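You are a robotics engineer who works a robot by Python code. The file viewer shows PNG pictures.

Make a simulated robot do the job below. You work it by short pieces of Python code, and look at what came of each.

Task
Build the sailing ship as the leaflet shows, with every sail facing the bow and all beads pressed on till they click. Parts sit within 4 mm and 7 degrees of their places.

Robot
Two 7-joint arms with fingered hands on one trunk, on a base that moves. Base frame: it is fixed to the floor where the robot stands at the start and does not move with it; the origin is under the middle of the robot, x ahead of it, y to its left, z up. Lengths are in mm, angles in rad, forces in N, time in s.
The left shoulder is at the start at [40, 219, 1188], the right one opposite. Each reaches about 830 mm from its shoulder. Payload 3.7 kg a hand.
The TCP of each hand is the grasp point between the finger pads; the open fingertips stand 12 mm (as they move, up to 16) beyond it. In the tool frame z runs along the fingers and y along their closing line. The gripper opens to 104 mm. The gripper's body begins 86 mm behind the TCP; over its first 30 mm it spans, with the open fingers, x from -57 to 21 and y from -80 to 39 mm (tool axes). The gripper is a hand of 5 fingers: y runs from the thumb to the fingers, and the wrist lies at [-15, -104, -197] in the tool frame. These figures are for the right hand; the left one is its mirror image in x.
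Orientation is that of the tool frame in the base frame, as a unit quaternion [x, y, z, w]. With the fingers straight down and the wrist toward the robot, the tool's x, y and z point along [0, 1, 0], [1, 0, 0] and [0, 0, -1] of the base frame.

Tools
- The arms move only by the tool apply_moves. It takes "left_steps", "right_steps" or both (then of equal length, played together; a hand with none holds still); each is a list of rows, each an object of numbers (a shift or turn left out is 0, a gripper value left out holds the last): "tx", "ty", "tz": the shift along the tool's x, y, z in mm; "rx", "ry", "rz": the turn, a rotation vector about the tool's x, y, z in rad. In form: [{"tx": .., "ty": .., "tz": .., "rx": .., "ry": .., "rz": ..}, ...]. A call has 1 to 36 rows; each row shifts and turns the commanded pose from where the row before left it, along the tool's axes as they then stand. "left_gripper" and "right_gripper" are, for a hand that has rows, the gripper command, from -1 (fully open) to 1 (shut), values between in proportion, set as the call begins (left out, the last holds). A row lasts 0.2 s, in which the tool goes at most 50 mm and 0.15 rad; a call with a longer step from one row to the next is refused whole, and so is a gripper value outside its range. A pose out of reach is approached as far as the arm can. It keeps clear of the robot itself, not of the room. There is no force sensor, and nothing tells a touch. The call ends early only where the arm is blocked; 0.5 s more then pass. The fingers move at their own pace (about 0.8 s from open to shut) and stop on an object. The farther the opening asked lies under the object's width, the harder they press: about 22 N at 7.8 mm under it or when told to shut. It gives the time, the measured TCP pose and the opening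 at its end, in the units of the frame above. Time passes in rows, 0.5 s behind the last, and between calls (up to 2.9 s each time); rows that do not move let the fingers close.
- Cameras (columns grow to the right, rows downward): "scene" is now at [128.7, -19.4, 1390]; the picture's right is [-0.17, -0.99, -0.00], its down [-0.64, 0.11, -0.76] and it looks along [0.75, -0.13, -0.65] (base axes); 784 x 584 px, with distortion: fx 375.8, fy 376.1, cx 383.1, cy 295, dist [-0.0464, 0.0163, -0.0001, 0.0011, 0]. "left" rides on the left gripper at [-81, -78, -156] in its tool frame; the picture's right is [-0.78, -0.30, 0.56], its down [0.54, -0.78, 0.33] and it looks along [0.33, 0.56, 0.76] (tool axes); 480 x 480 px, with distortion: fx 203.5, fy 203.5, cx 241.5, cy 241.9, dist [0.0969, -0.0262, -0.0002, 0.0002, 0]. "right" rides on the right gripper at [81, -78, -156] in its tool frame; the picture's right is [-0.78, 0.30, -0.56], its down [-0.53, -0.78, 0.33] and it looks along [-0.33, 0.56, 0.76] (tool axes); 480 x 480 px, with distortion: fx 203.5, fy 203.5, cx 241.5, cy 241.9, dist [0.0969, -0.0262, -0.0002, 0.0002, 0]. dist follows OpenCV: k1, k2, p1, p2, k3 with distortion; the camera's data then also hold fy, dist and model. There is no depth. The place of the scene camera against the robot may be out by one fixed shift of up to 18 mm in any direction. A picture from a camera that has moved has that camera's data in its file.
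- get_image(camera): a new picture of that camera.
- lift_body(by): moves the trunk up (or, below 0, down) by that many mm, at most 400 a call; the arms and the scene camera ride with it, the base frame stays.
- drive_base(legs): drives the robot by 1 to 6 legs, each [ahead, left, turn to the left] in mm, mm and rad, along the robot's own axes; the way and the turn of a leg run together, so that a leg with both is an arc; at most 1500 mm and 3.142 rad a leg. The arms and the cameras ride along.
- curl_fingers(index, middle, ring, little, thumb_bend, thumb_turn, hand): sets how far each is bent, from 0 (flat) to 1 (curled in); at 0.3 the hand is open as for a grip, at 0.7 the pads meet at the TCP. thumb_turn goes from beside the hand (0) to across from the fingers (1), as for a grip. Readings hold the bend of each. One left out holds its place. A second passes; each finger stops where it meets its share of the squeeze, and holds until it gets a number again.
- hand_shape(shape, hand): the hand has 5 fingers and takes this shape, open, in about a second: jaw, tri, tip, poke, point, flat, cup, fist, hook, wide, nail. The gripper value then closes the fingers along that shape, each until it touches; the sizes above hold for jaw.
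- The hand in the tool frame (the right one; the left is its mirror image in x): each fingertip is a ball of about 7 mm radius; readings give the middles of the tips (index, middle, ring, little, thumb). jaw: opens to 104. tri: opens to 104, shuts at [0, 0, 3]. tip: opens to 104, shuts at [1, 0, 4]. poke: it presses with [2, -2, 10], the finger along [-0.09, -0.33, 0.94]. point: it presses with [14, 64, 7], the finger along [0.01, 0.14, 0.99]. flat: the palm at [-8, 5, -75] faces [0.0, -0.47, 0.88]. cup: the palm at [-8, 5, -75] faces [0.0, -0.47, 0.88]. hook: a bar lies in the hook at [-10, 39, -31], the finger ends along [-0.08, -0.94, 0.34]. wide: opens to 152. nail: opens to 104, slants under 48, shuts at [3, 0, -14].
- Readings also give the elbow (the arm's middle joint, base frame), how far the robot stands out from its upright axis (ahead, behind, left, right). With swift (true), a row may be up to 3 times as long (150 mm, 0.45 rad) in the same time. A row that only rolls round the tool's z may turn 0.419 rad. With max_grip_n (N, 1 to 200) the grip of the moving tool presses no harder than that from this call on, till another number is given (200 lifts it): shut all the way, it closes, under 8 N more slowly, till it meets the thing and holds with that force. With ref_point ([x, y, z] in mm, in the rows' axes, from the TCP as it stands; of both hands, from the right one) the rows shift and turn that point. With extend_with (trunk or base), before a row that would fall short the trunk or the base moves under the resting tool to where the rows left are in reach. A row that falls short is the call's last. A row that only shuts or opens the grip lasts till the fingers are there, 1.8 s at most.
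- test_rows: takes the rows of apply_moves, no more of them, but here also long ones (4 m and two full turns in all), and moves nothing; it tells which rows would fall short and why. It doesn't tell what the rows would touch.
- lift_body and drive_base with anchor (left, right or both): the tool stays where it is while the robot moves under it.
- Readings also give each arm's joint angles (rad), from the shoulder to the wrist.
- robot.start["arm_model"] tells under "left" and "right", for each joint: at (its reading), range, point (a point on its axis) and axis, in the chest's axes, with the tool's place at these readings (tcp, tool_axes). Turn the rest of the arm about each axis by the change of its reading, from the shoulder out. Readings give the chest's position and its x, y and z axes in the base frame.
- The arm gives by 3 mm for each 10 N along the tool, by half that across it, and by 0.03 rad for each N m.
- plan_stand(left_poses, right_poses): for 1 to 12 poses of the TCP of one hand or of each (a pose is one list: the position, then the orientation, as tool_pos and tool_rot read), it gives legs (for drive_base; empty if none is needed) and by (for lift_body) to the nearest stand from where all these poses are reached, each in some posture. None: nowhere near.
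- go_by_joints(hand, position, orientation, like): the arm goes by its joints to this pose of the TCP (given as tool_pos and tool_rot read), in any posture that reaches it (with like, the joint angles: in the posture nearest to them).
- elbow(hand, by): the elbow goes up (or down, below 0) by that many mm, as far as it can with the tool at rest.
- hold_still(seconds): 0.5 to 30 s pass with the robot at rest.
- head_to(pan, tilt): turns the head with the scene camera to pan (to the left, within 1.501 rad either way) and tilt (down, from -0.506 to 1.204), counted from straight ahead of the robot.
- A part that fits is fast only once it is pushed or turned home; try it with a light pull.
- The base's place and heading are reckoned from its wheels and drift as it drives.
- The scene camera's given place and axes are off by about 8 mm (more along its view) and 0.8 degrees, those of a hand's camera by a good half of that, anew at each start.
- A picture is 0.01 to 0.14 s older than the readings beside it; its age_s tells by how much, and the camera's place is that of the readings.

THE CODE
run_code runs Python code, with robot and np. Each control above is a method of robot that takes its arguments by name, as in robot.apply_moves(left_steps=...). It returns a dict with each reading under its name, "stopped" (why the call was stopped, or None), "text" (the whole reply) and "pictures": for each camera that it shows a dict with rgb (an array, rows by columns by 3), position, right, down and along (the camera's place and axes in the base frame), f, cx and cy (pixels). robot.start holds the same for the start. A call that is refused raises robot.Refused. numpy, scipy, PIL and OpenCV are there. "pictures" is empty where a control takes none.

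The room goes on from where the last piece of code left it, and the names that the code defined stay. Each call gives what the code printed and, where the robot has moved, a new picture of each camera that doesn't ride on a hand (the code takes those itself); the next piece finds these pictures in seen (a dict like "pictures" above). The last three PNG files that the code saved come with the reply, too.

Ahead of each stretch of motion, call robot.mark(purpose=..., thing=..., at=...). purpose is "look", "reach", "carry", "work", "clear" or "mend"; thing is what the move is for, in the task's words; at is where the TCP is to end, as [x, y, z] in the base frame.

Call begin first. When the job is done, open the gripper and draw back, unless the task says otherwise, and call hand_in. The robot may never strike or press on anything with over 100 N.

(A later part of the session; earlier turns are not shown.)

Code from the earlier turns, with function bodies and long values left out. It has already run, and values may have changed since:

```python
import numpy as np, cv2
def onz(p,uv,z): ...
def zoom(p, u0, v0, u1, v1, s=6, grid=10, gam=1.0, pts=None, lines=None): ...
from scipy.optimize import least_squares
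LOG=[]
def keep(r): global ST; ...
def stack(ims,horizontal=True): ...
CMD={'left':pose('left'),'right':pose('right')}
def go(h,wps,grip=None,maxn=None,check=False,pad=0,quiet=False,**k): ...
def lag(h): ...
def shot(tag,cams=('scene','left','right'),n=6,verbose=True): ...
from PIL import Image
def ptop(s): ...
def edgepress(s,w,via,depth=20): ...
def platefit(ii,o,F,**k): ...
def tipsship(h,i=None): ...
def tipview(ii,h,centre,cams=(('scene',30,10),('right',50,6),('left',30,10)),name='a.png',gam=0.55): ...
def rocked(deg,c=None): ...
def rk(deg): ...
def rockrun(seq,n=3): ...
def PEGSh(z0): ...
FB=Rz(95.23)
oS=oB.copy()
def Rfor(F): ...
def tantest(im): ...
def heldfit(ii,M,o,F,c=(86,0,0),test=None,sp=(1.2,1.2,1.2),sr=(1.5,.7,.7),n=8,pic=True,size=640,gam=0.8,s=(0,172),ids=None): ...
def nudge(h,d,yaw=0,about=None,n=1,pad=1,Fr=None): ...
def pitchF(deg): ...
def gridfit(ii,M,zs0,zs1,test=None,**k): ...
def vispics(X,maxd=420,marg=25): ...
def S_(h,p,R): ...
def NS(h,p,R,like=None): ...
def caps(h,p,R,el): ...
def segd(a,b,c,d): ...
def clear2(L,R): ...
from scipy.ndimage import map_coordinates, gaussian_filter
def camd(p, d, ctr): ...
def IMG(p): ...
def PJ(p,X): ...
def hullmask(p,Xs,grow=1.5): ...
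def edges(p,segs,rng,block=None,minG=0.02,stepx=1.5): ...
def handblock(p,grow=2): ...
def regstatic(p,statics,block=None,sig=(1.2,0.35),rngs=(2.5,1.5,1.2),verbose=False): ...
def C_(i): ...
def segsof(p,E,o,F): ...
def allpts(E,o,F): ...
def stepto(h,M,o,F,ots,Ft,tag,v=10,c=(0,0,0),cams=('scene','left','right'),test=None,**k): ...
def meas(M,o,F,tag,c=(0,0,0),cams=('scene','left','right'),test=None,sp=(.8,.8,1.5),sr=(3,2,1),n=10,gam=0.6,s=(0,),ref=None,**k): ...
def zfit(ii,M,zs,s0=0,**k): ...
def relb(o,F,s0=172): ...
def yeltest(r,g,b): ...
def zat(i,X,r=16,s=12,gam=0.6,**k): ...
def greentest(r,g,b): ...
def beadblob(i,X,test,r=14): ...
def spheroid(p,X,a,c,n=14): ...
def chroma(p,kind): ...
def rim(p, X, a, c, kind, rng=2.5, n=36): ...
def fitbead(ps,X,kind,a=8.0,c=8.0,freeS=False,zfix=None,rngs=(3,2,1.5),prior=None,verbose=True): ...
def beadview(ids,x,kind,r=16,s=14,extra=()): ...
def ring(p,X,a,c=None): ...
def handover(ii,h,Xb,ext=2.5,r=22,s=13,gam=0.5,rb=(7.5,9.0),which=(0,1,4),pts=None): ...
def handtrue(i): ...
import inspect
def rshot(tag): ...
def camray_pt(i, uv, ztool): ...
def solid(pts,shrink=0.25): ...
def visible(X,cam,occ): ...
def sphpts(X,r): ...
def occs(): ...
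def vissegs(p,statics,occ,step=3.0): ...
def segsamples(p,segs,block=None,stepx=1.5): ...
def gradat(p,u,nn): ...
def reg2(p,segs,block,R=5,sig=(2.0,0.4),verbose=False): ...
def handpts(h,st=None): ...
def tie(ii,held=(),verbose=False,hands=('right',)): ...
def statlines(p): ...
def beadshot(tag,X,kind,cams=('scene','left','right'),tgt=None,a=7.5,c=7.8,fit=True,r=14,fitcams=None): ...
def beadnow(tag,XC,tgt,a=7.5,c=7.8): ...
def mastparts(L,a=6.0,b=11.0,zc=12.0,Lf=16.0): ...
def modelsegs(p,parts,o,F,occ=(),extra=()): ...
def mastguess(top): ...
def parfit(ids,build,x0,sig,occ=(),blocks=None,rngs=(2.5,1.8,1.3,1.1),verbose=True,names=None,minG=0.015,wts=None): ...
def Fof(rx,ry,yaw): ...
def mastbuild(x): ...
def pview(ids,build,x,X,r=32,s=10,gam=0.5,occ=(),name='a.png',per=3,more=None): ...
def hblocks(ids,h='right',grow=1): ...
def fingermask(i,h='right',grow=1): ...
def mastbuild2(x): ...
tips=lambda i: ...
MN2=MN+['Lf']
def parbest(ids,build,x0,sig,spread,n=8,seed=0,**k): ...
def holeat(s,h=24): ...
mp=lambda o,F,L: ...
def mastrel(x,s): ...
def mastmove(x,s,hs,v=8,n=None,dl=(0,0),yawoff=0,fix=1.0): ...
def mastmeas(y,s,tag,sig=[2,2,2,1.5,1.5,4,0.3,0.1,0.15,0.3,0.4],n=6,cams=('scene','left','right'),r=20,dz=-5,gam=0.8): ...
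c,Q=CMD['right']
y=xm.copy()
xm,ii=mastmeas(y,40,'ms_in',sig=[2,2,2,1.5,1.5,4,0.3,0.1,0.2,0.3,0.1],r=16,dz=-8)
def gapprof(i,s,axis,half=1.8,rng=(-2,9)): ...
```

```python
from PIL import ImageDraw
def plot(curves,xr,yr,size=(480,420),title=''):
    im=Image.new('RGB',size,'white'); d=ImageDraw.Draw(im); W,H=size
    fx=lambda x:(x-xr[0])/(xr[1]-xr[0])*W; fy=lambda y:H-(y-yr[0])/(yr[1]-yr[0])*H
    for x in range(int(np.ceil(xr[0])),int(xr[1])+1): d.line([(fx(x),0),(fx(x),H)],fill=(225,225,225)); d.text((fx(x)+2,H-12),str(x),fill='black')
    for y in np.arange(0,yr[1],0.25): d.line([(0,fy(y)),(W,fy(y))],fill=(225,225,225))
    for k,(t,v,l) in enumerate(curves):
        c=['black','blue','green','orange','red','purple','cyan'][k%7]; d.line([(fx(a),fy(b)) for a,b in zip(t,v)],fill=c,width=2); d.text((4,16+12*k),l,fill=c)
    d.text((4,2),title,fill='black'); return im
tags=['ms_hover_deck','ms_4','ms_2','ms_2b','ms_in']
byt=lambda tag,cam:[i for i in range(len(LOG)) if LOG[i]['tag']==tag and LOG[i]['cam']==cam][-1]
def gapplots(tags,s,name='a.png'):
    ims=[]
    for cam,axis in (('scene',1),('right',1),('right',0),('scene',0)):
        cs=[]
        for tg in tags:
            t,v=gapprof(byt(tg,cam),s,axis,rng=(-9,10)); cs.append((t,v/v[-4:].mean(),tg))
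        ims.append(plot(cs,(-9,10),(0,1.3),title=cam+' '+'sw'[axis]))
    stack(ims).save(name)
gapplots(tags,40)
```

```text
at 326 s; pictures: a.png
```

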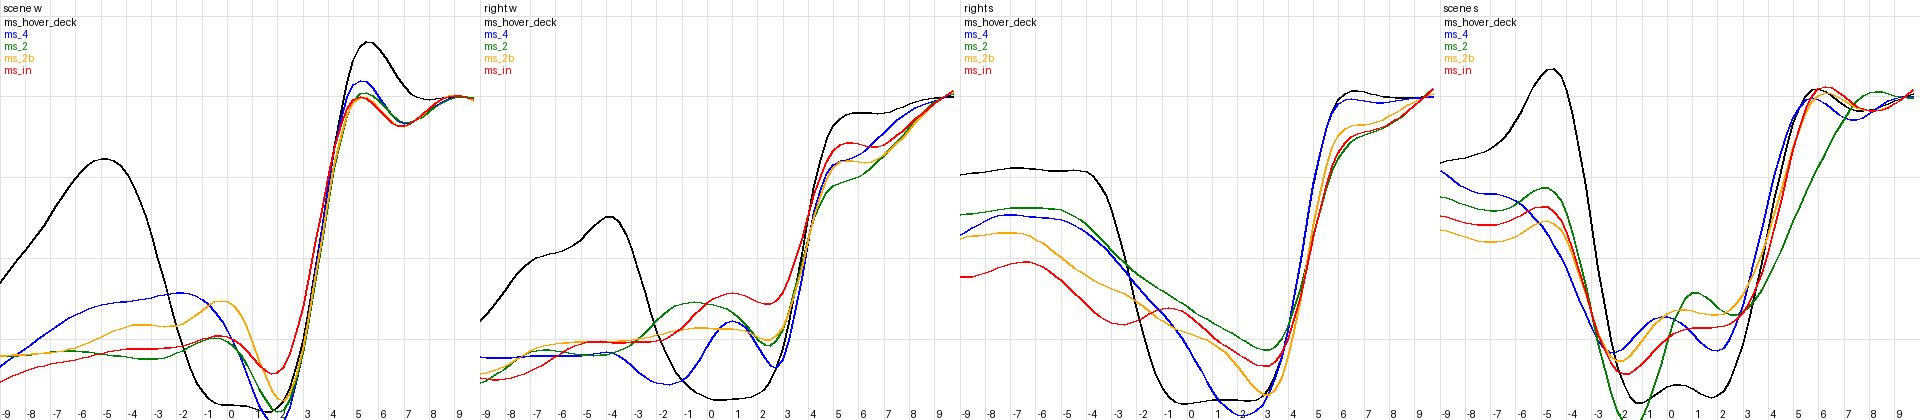

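```python
from scipy.special import erf
def holefit(i,s,R=7.5):
    p=C_(i); im=np.asarray(p['rgb'],float).mean(2); c=holeat(s)
    cor=PJ(p,np.array([c+FB@[a,b,0] for a in (-R,R) for b in (-R,R)])); u0,v0=np.floor(cor.min(0)).astype(int); u1,v1=np.ceil(cor.max(0)).astype(int)
    if u0<0 or v0<0 or u1>=im.shape[1] or v1>=im.shape[0]: return None
    U=np.array([(u,v) for u in range(u0,u1+1) for v in range(v0,v1+1)]); L=np.array([FB.T@(onz(p,uv,c[2])-c) for uv in U])[:,:2]; k=(np.abs(L)<R).all(1); U,L=U[k],L[k]; I=im[U[:,1],U[:,0]]
    def f(x):
        m=1
        for a in (0,1): m=m*0.5*(erf((L[:,a]-x[a]+x[2+a]/2)/x[4+a])-erf((L[:,a]-x[a]-x[2+a]/2)/x[4+a]))
        return (x[6]+x[8]*L[:,0]+x[9]*L[:,1])*(1-m)+x[7]*m-I
    r=least_squares(f,[0,0,6.5,6.5,1.2,1.2,np.percentile(I,75),I.min(),0,0]); return np.r_[r.x[:4],r.x[6:8],np.std(r.fun)]
for tg in ('g2_hover_pin','g2_over_pin','g2_released','g2_pressed','ms_hover_deck','ms_in'):
    for cam in ('scene','right','left'):
        i=byt(tg,cam)
        if tg=='g2_hover_pin': tie({cam:i})
        out=[]
        for s in (40,90,140):
            r=holefit(i,s); out.append('-' if r is None else 's%5.2f w%5.2f size %.1f %.1f e%.0f'%(*r[:4],r[6]))
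        print('%-14s %-5s'%(tg,cam),' | '.join(out))
```

```text
g2_hover_pin   scene s 0.21 w 0.39 size 6.1 6.0 e7 | s 0.16 w 0.23 size 6.1 6.1 e7 | s-0.16 w 0.04 size 6.4 6.6 e7
g2_hover_pin   right s 0.90 w 0.56 size 6.1 5.4 e6 | s 0.46 w 0.37 size 6.1 5.6 e7 | s 0.01 w 0.23 size 6.1 5.6 e6
g2_hover_pin   left  s-0.92 w 0.28 size 7.5 5.9 e5 | s-0.68 w-0.09 size 5.5 5.2 e5 | s-0.40 w-0.36 size 5.6 5.2 e5
g2_over_pin    scene s 0.26 w 0.38 size 6.2 5.9 e7 | s 0.13 w 0.27 size 5.9 6.0 e7 | s-0.17 w 0.07 size 6.4 6.6 e6
g2_over_pin    right s 0.82 w 0.56 size 6.0 5.5 e6 | s 0.26 w 0.39 size 6.0 5.5 e6 | s-0.29 w 0.28 size 6.1 5.6 e7
g2_over_pin    left  s-1.39 w 0.25 size 7.4 5.9 e5 | s-0.93 w-0.11 size 5.8 5.1 e5 | s-0.60 w-0.25 size 5.5 5.1 e5
g2_released    scene s 0.39 w 0.60 size 6.4 6.0 e7 | s 0.23 w 0.36 size 6.3 5.8 e8 | s 0.01 w 0.05 size 6.9 6.7 e6
g2_released    right s 0.97 w 0.69 size 6.1 5.4 e6 | s 0.44 w 0.39 size 6.0 5.5 e6 | s-0.12 w 0.17 size 6.2 5.6 e7
g2_released    left  s-0.60 w 0.42 size 6.0 5.7 e5 | s-0.33 w-0.14 size 6.2 5.0 e5 | s-0.39 w-0.24 size 5.6 4.9 e5
g2_pressed     scene s 0.44 w 0.62 size 6.4 6.1 e6 | s 0.24 w 0.43 size 6.3 5.7 e9 | s 0.03 w 0.11 size 6.8 6.6 e7
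g2_pressed     right s 1.05 w 0.63 size 5.9 5.5 e6 | s 0.45 w 0.40 size 6.0 5.5 e6 | s-0.07 w 0.17 size 6.1 5.7 e6
g2_pressed     left  s-0.68 w 0.20 size 6.7 6.1 e5 | s-0.47 w 0.08 size 5.6 4.7 e5 | s-0.54 w-0.16 size 5.6 5.0 e5
ms_hover_deck  scene s 0.47 w 0.27 size 6.2 5.9 e6 | s 0.26 w 0.10 size 6.4 6.8 e8 | s 0.03 w 0.02 size 6.9 5.9 e6
ms_hover_deck  right s 1.19 w 0.76 size 6.0 5.2 e9 | s 0.97 w 0.48 size 6.0 5.4 e5 | s 0.71 w 0.38 size 6.0 5.5 e6
ms_hover_deck  left  s-1.24 w 0.16 size 7.3 6.2 e5 | s-0.83 w-0.10 size 6.3 5.1 e4 | s-0.52 w-0.26 size 5.8 5.0 e5
ms_in          scene s-0.19 w-2.96 size 2.6 12.6 e9 | s 0.24 w 0.14 size 6.1 7.0 e9 | s-0.05 w-0.15 size 6.4 5.9 e7
ms_in          right s 6.99 w 9.17 size 26.8 36.4 e11 | s 0.94 w 0.40 size 5.9 5.4 e6 | s 0.74 w 0.34 size 6.0 5.5 e6
ms_in          left  s-4.72 w-3.22 size 14.1 11.0 e4 | s-1.01 w-0.15 size 5.3 5.3 e5 | s-0.67 w-0.23 size 5.7 5.0 e6
at 326 s; pictures: none, as the robot has not moved
```

```python
HO={40:(0.5,0.3),90:(0.25,0.15),140:(0.0,0.0)}
def holeat(s,h=24): 
    d=HO.get(s,(0,0)); return oS+FB@[s-0.15+d[0],-0.1+d[1],h]
c,Q=CMD['right']
go('right',[(c+FB@[0,0,2.5],Q),(c+FB@[0.3,0.4,3.2],Q)],n=2,blend=1,pad=1)
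y=xm.copy(); y[:3]+=FB@[0.3,0.4,1.6]; y[3:6]=[0,-1,8]
xm,ii=mastmeas(y,40,'ms_re',sig=[2,2,2,1.5,1.5,6,0.3,0.1,0.2,0.3,0.5],r=16,dz=-8)
```

```text
right t 326.6 at [750.7  82.7 956.9] yaw 2.3 meas-cmd [-4.2 -0.8 -0.4] deg [ 0.   -0.1  -0.02] w 3.7 q [ 1.62  0.39 -1.75  1.86  0.94 -1.71  2.02]
[109, 109, 108, 108, 108, 108]
fit x=753.95(0.14) y=82.59(0.13) z=907.09(0.29) rx=0.26(0.28) ry=0.56(0.34) yaw=15.19(1.62) L=69.66(0.28) a=6.11(0.08) b=11.95(0.14) zc=13.28(0.24) Lf=21.96(0.43) n [48, 40, 65] score 105
foot - hole [0.26 2.26 1.53] lean s -0.31 w -0.54 deg yaw 10.0
hand [-1.96  1.51 71.95] collar in hand [ 2.28 -2.77 48.38] axis [-0.52  3.09] tips [[2.2, 3.2, 2.6], [0.2, -4.5, 1.1]]
at 327 s; pictures: scene, a.png
```

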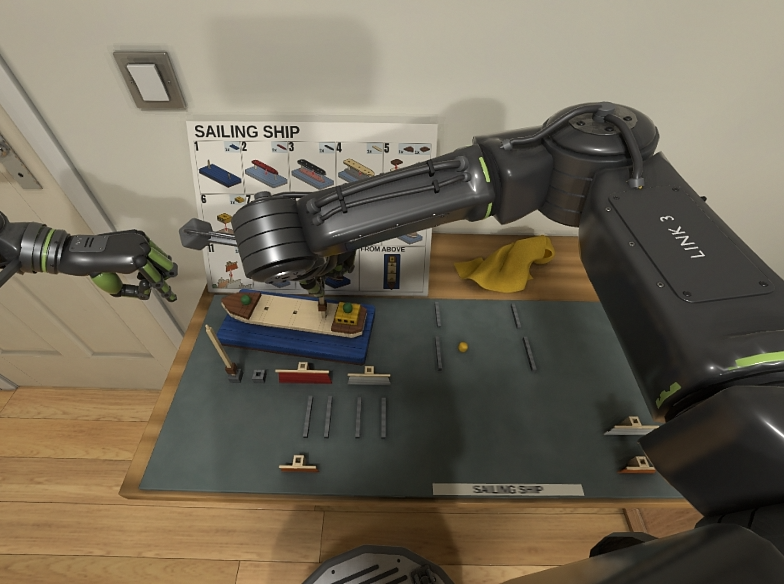

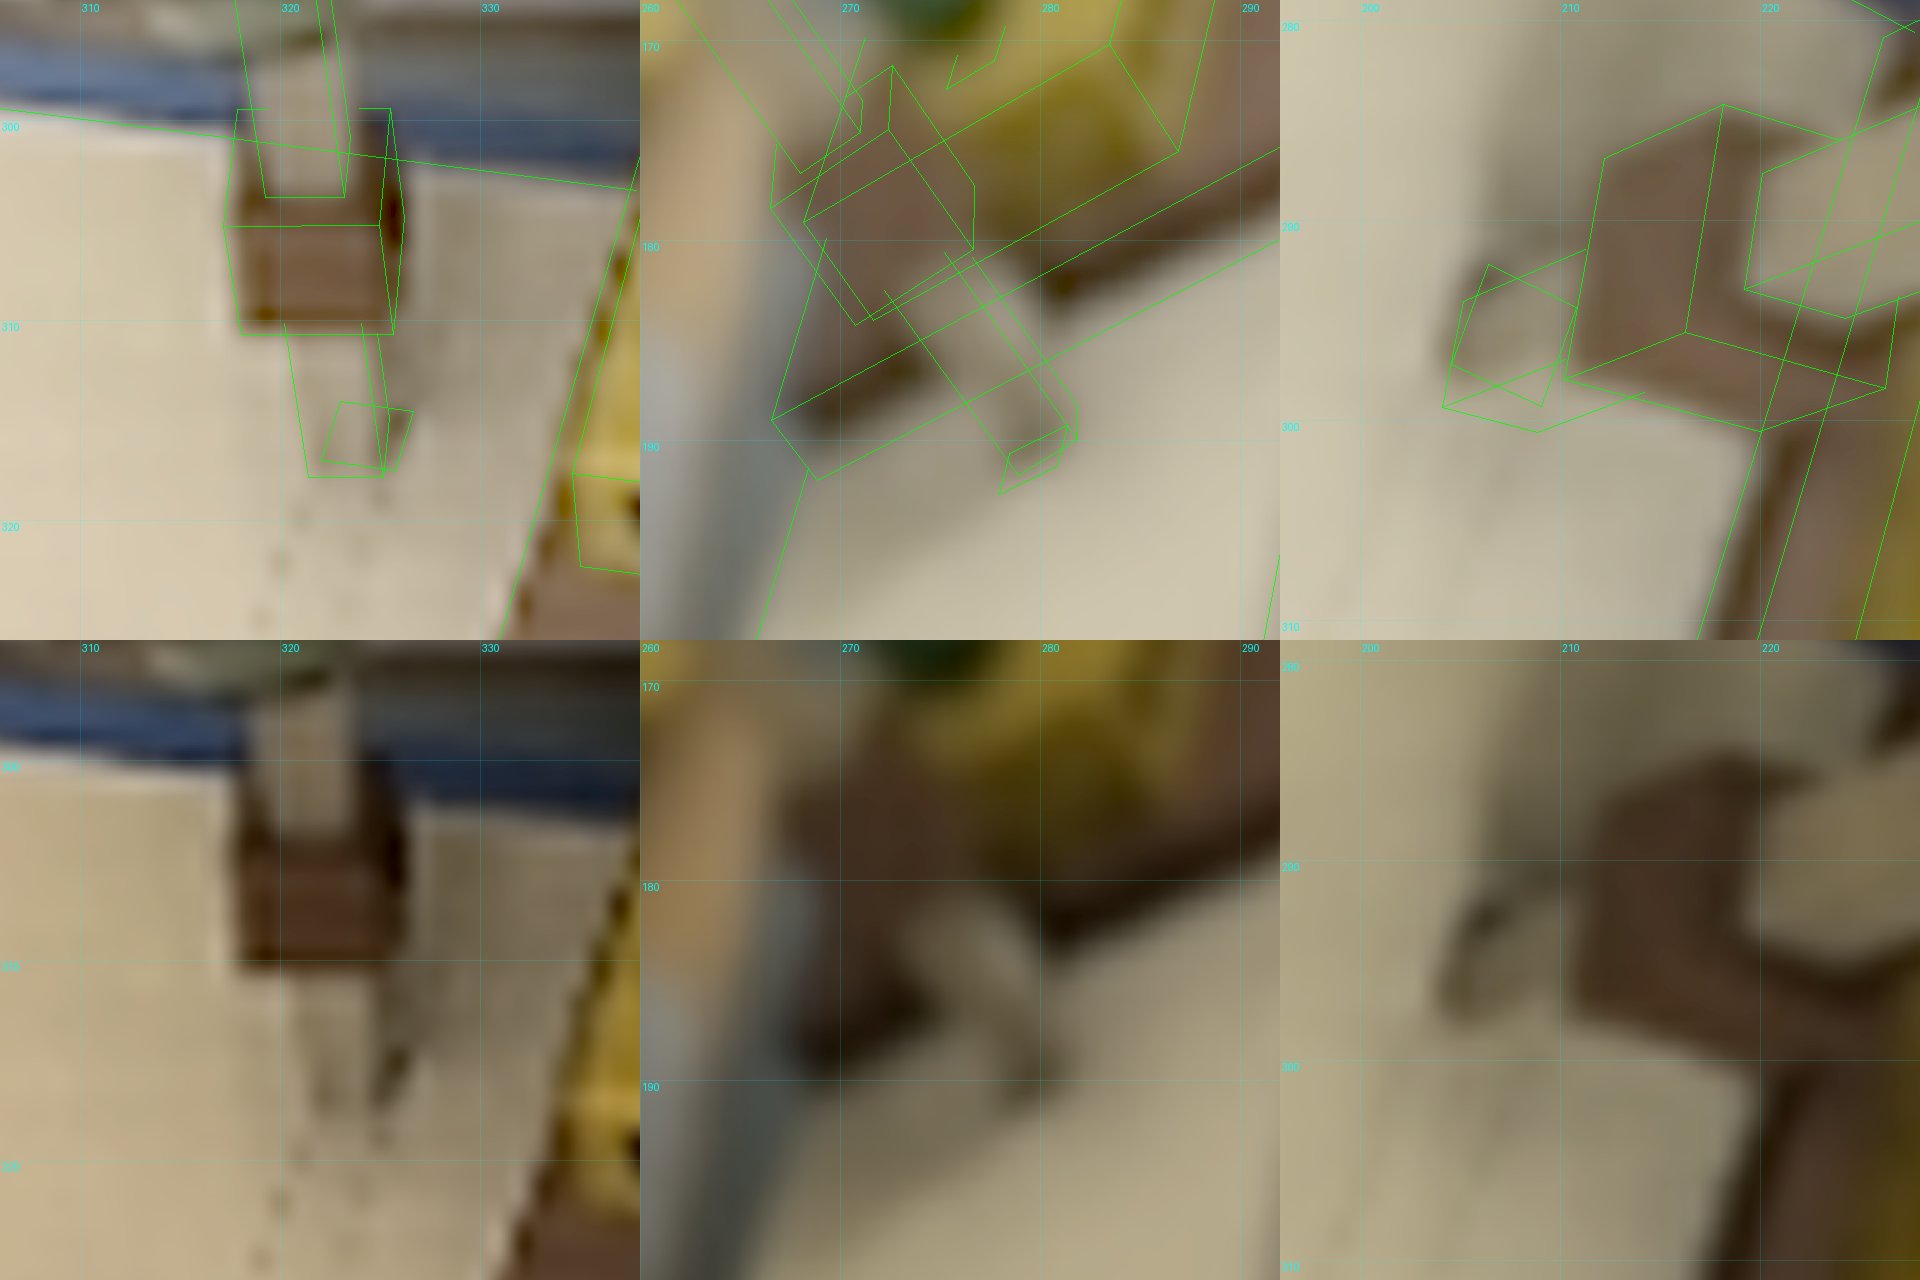

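```python
ims=[];im2=[]
for tg in ('ms_hover_deck','ms_2b','ms_in','ms_re'):
    i=byt(tg,'right'); p=C_(i); ims.append(zoom(p,200,245,280,325,s=6,gam=0.5,lines=[ring(p,t,7) for t in tips(i)]))
    j=byt(tg,'left'); im2.append(zat(j,tips(i)[0],r=24,s=10,gam=0.5,lines=[ring(C_(j),t,7) for t in tips(i)]))
    print(tg,LOG[i]['st']['right_bend'],LOG[i]['st']['right_width'])
stack([stack(ims),stack(im2)],horizontal=False).save('a.png')
```

```text
ms_hover_deck [0.69, 1.0, 1.0, 1.0, 0.69, 1.0] 3.1
ms_2b [0.69, 1.0, 1.0, 1.0, 0.69, 1.0] 3.2
ms_in [0.71, 1.0, 1.0, 1.0, 0.69, 1.0] 3.8
ms_re [0.71, 1.0, 1.0, 1.0, 0.69, 1.0] 3.7
at 327 s; pictures: a.png
```

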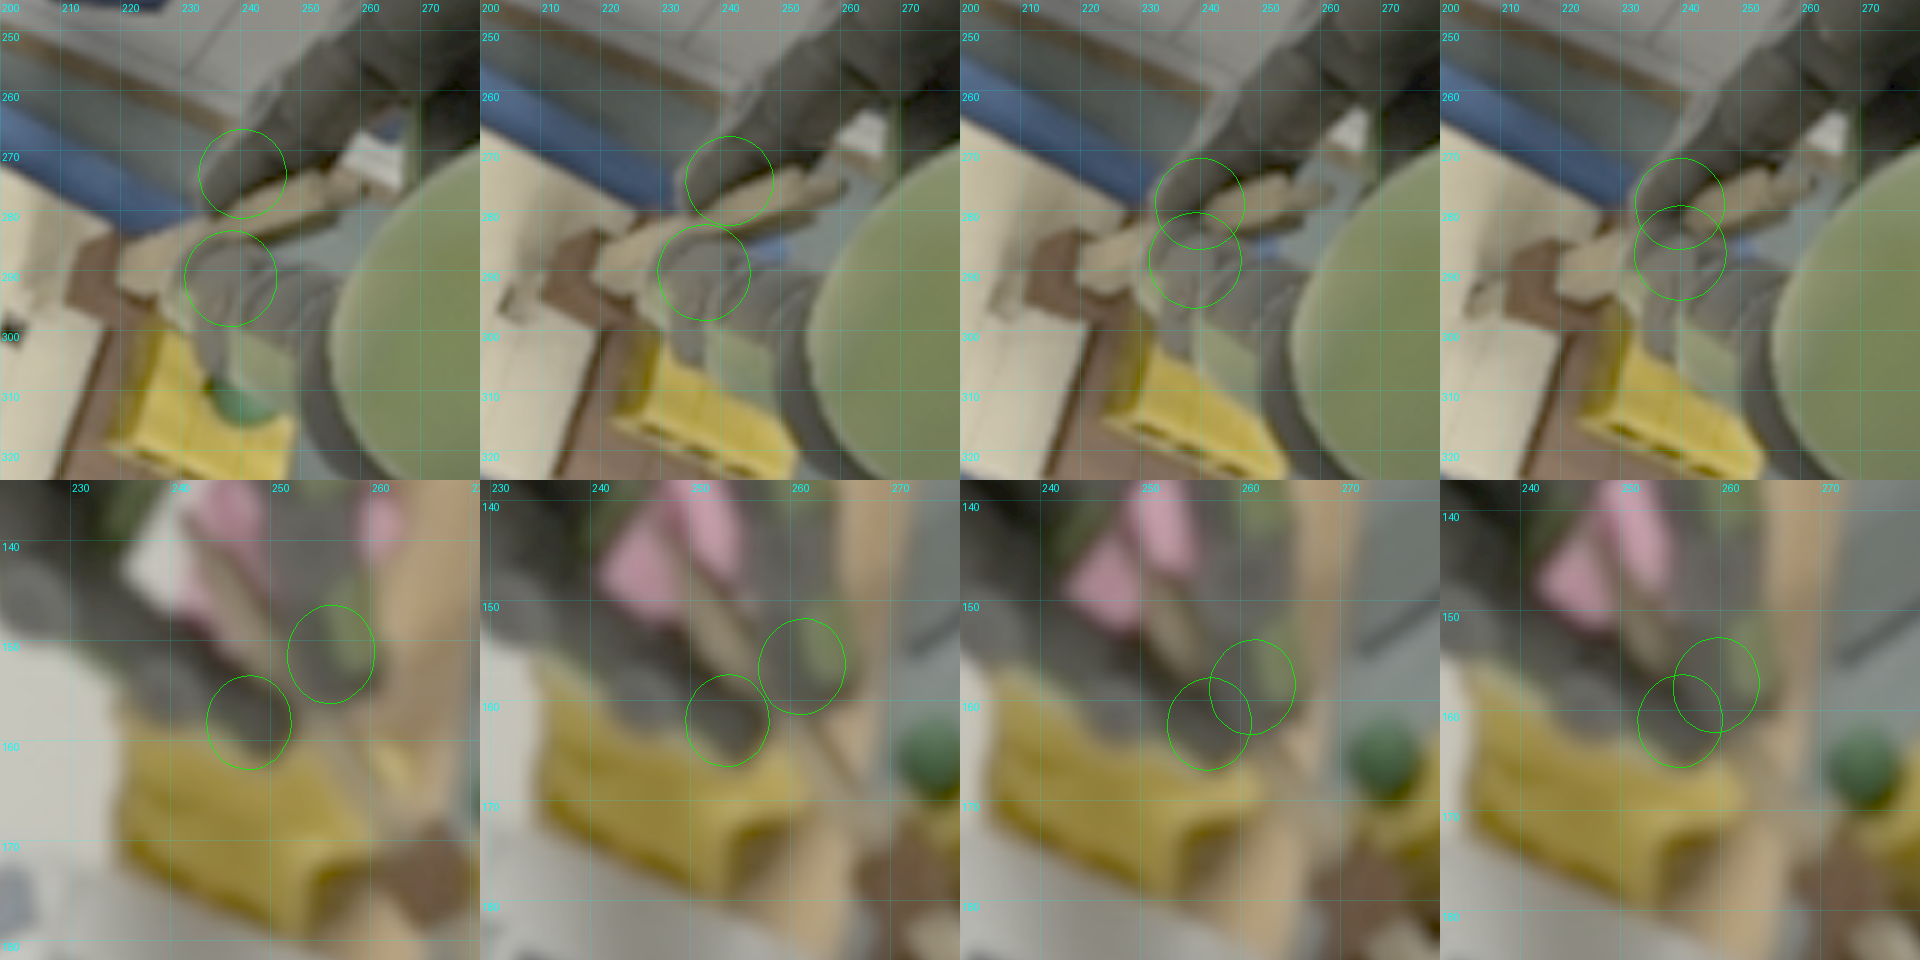

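```python
keep(robot.hold_still(seconds=2)); lag('right')
xm2,ii=mastmeas(xm,40,'ms_re2',sig=[2,2,1,1.5,1.5,8,0.3,0.1,0.2,0.3,0.3],r=16,dz=-8)
```

```text
right t 328.6 at [750.7  82.9 956.9] yaw 2.3 meas-cmd [-4.2 -0.6 -0.4] deg [ 0.   -0.1  -0.02] w 3.7 q [ 1.62  0.38 -1.75  1.86  0.94 -1.71  2.02]
[112, 109, 109, 109, 109, 108]
fit x=753.65(0.13) y=82.87(0.10) z=907.10(0.26) rx=2.20(0.24) ry=3.65(0.30) yaw=15.18(1.63) L=69.69(0.27) a=6.21(0.08) b=12.00(0.14) zc=12.73(0.25) Lf=21.99(0.26) n [61, 38, 71] score 113
foot - hole [1.42 3.64 1.57] lean s -2.52 w -3.43 deg yaw 9.9
hand [-1.65  1.55 72.11] collar in hand [ 2.26 -3.01 48.51] axis [-2.61  6.05] tips [[2.2, 3.2, 2.6], [0.2, -4.5, 1.1]]
at 329 s; pictures: scene, a.png
```

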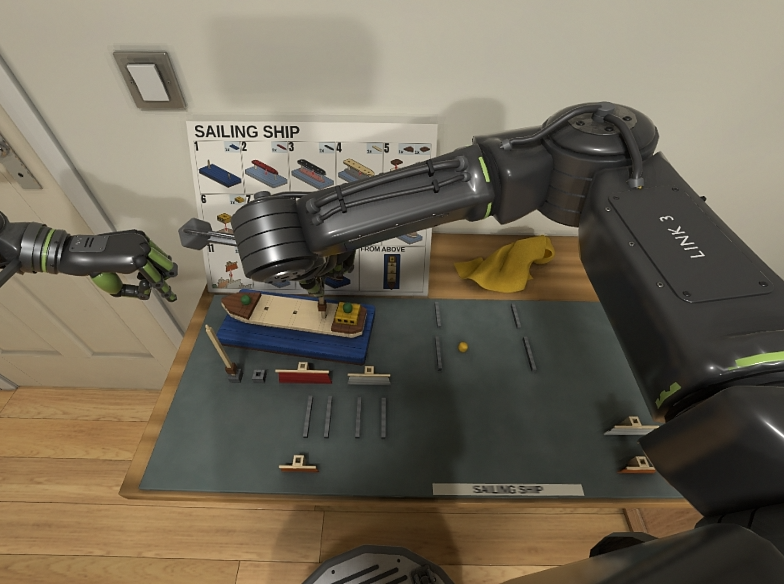

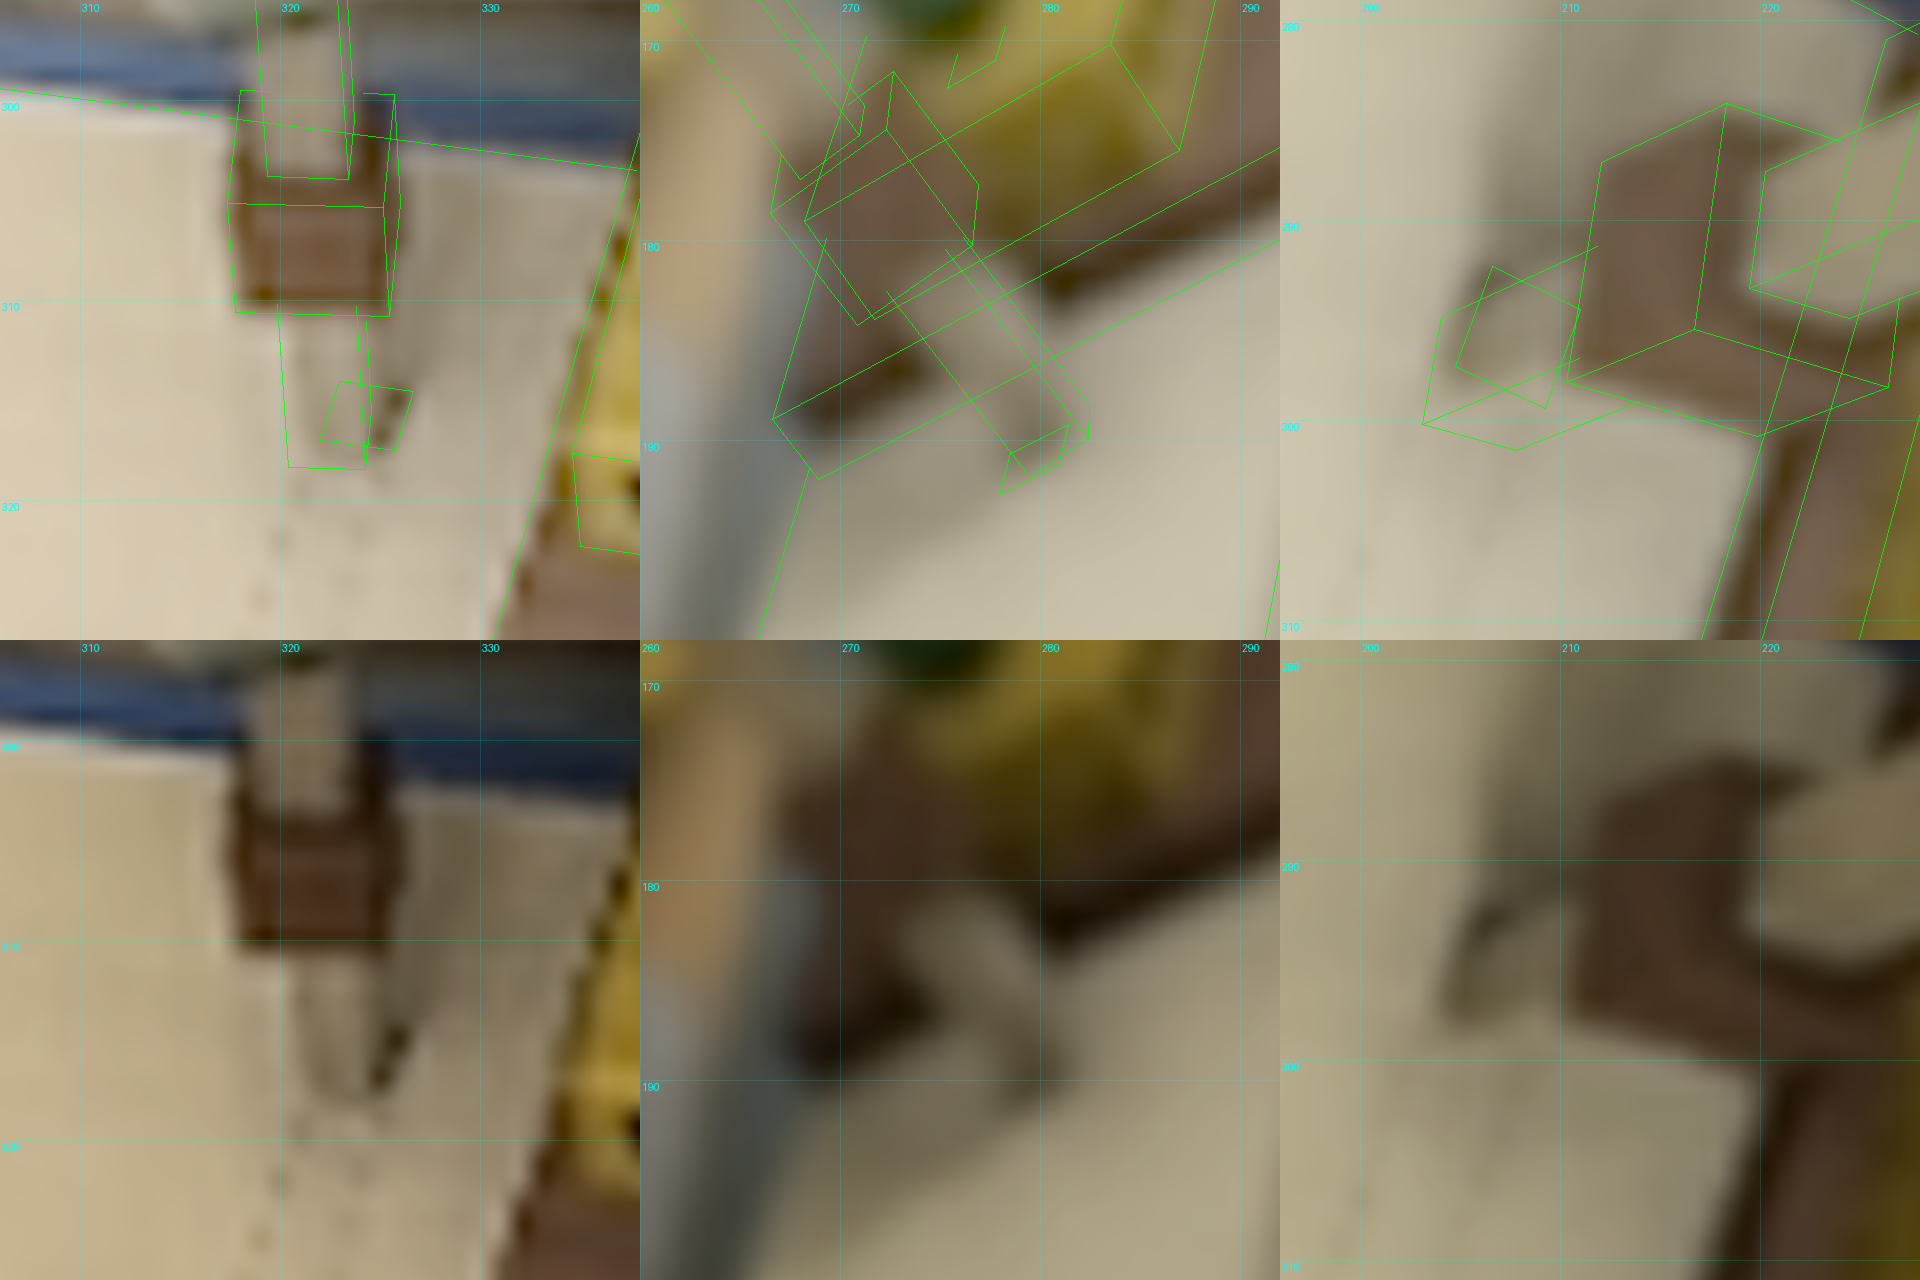

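```python
src=inspect.getsource(parfit).replace("minG=0.015,wts=None)","minG=0.015,wts=None,more=None)").replace("for p,K,T,U,N,W in obs]+[((xx-x0)/np.where(fr,sig,1))[fr]])","for p,K,T,U,N,W in obs]+([more(xx)] if more else [])+[((xx-x0)/np.where(fr,sig,1))[fr]])").replace("nf=fr.sum()","nf=fr.sum()+(len(more(x)) if more else 0)")
exec(src)
def pinchprior(i,pt,sd=0.45):
    ph_,Rh=handtrue(i)
    def m(x):
        o=Rh.T@(np.array(x[:3])-ph_); a=Rh.T@Fof(*x[3:6])[:,2]; q=o+a*(3-o[2])/a[2]; return (q[:2]-np.array(pt))/sd
    return m
def mastfit(ii,y,s,sig=[2,2,1.5,1.5,1.5,6,0.3,0.05,0.1,0.2,0.1],n=6,r=16,dz=-8,gam=0.8,pt=None,pic=True):
    ids=list(ii.values()); T=np.array(LOG[ii['right']]['st']['right_fingertips']); pt=(2.2,(T[0,1]+T[4,1])/2+0.7) if pt is None else pt
    x=parbest(ids,mastbuild2,y,sig,np.array([.6,.6,.6,.4,.4,2,0,0,0,0,0]),occ=occs(),blocks=hblocks(ids,grow=0),names=MN2,n=n,minG=0.012,rngs=(2,1.5,1.2),more=pinchprior(ii['right'],pt))
    mastrel(x,s); ph_,Rh=handtrue(ii['right']); print('hand',np.round(FB.T@(ph_-holeat(s)),2),'collar in hand',np.round(Rh.T@(x[:3]-ph_),2),'axis',np.round(np.degrees(Rh.T@Fof(*x[3:6])[:,2])[:2],2),'tips',T[[0,4]].tolist())
    if pic:
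        im=pview(ids,mastbuild2,x,x[:3]+[0,0,dz],r=r,s=None,occ=occs(),name=None,more=statlines)
        stack([im,stack([zat(i,x[:3]+[0,0,dz],r=r,s=320//r,gam=gam) for i in ids])],horizontal=False).save('a.png')
    return x
def mastmeas(y,s,tag,**k):
    ii=shot(tag,verbose=False,n=8); tie(ii,[mp(y[:3],Fof(*y[3:6]),y[6])]); return mastfit(ii,y,s,**k),ii
xm[6:]=[69.9,6.18,11.85,13.3,21.5]
xm=mastfit(ii,xm,40,pic=False)
y=mastmove(xm,40,[1.8],n=2)
xm,ii=mastmeas(y,40,'ms_re3')
```

```text
[109, 107, 106, 106, 105, 105]
fit x=753.78(0.13) y=82.80(0.12) z=906.98(0.29) rx=0.15(0.26) ry=1.21(0.31) yaw=15.70(1.52) L=69.76(0.27) a=6.15(0.05) b=11.88(0.09) zc=13.26(0.18) Lf=21.54(0.10) n [50, 40, 68] score 106
foot - hole [0.47 2.64 1.84] lean s -0.26 w -1.19 deg yaw 10.5
hand [-1.65  1.55 72.11] collar in hand [ 2.19 -2.89 48.64] axis [-0.44  3.74] tips [[2.2, 3.2, 2.6], [0.2, -4.5, 1.1]]
right t 329.7 at [753.7  82.2 957. ] yaw -8.1 meas-cmd [-2.5 -1.2 -0.3] deg [ 0.04 -0.05  0.07] w 3.7 q [ 1.64  0.31 -1.78  1.79  1.01 -1.8   2.17]
[124, 124, 124, 124, 123, 123]
fit x=755.85(0.11) y=81.74(0.11) z=907.77(0.23) rx=-0.21(0.23) ry=0.24(0.22) yaw=1.92(1.54) L=69.71(0.27) a=6.18(0.05) b=11.82(0.09) zc=13.21(0.17) Lf=21.53(0.10) n [52, 50, 70] score 124
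foot - hole [-0.95  0.33  2.64] lean s 0.19 w -0.26 deg yaw -3.3
hand [-2.94  0.69 71.88] collar in hand [ 2.4  -3.23 47.59] axis [-0.11  4.07] tips [[2.2, 3.2, 2.6], [0.2, -4.5, 1.1]]
at 330 s; pictures: scene, a.png
```

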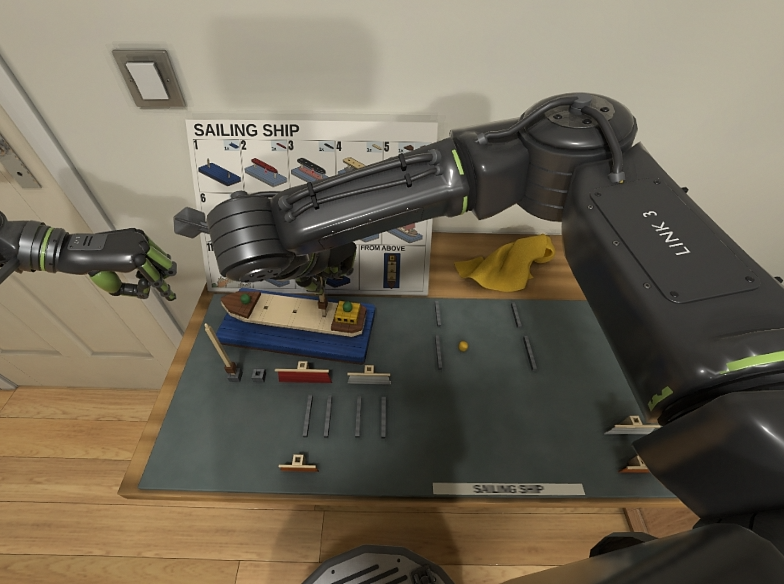

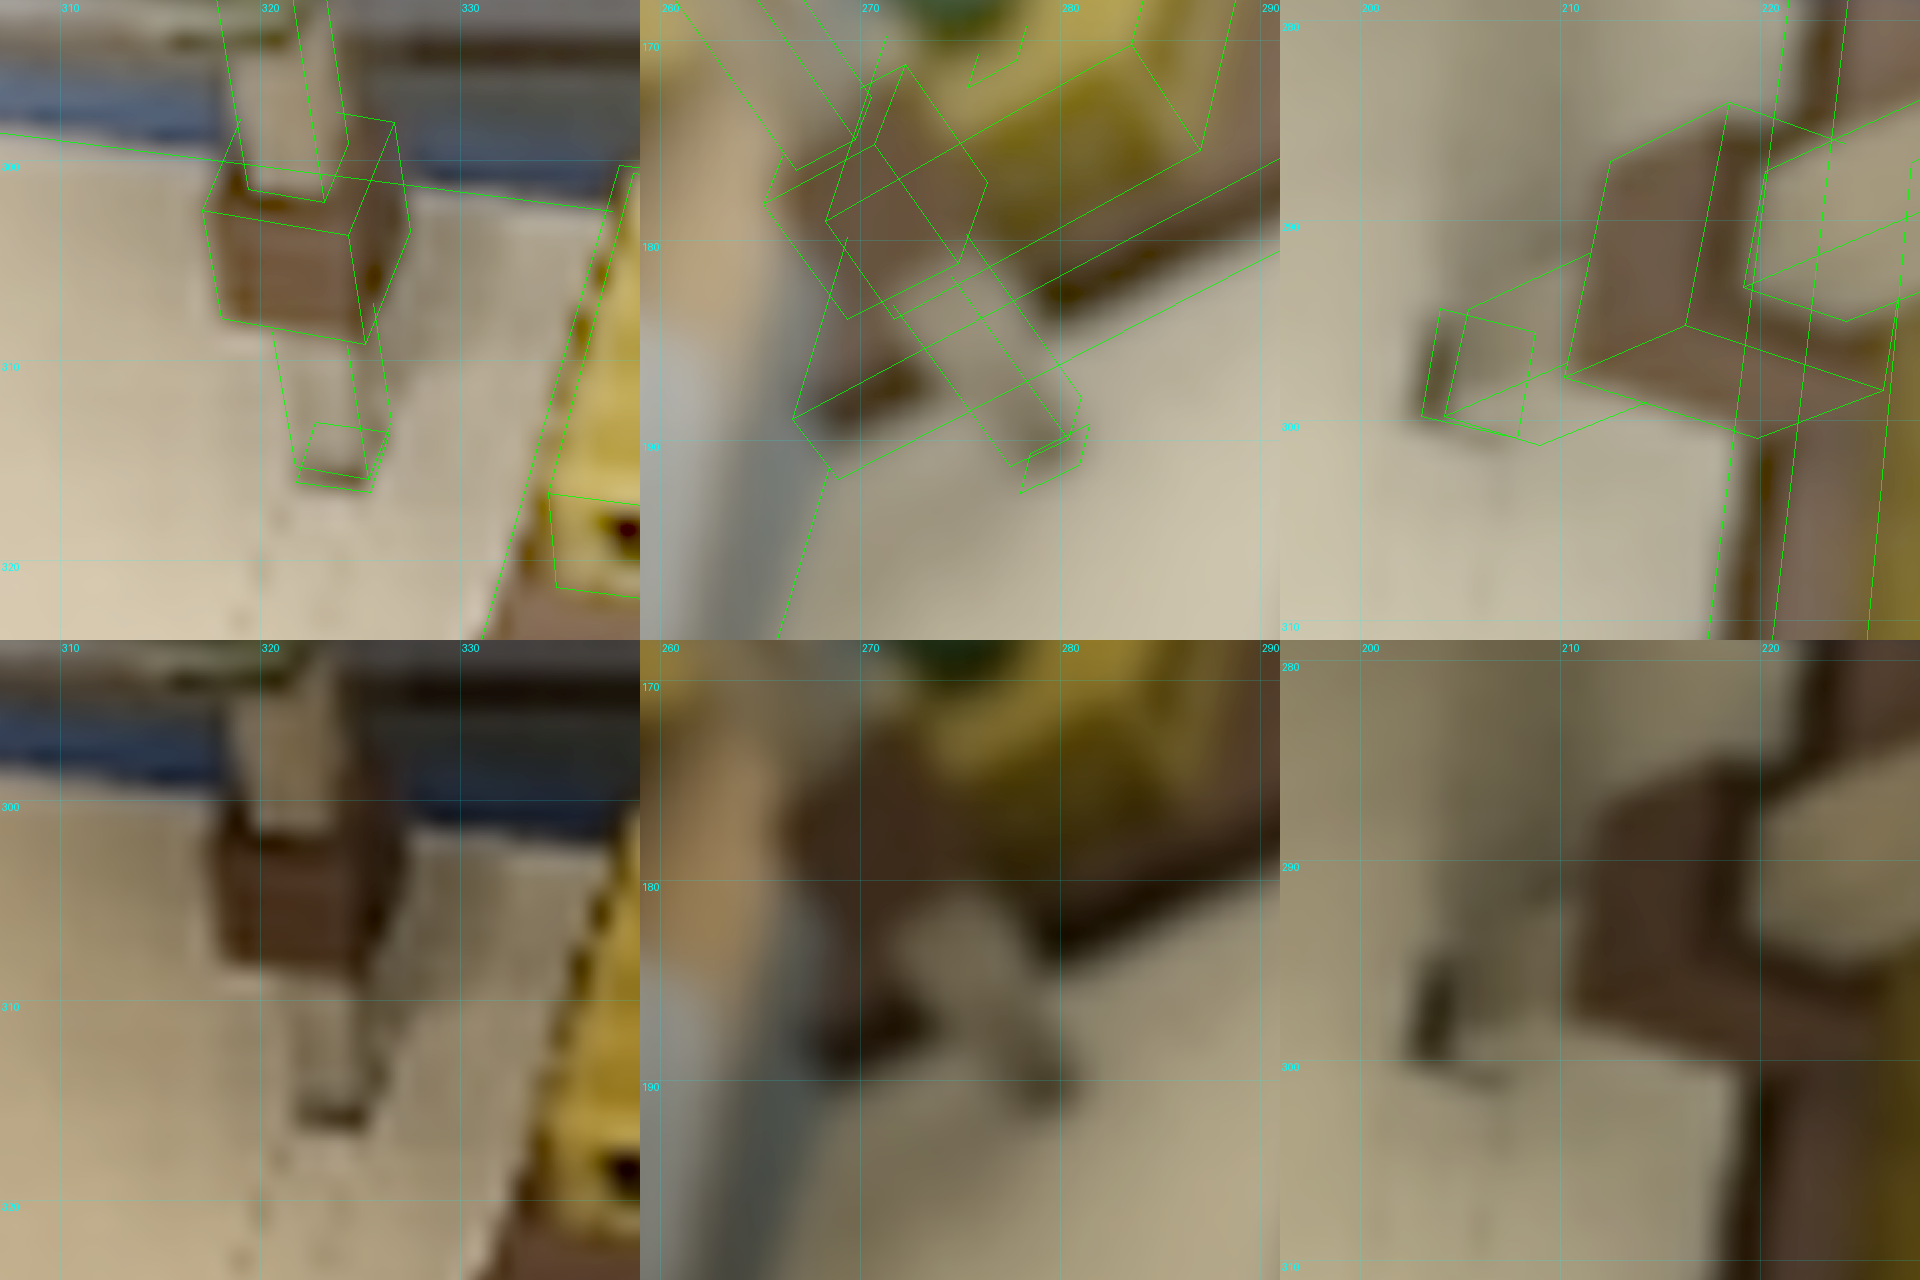

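```python
y=mastmove(xm,40,[1.2],n=1,fix=0.55)
xm,ii=mastmeas(y,40,'ms_re4')
gapplots(['ms_hover_deck','ms_2b','ms_in','ms_re3','ms_re4'],40,'b.png')
```

```text
right t 330.5 at [753.7  83.  955.3] yaw -6.2 meas-cmd [-2.6 -1.2 -0.5] deg [-0.16 -0.24  0.11] w 3.7 q [ 1.64  0.32 -1.78  1.8   1.   -1.78  2.15]
[120, 119, 118, 118, 118, 118]
fit x=755.85(0.12) y=82.92(0.11) z=906.42(0.25) rx=0.07(0.25) ry=0.31(0.25) yaw=4.97(1.63) L=69.72(0.27) a=6.20(0.05) b=11.73(0.09) zc=13.17(0.18) Lf=21.56(0.10) n [47, 53, 71] score 119
foot - hole [0.34 0.24 1.25] lean s -0.10 w -0.31 deg yaw -0.3
hand [-1.7   0.65 71.11] collar in hand [ 2.28 -3.27 48.17] axis [-0.31  4.37] tips [[2.2, 3.2, 2.6], [0.2, -4.5, 1.1]]
at 331 s; pictures: scene, a.png, b.png
```

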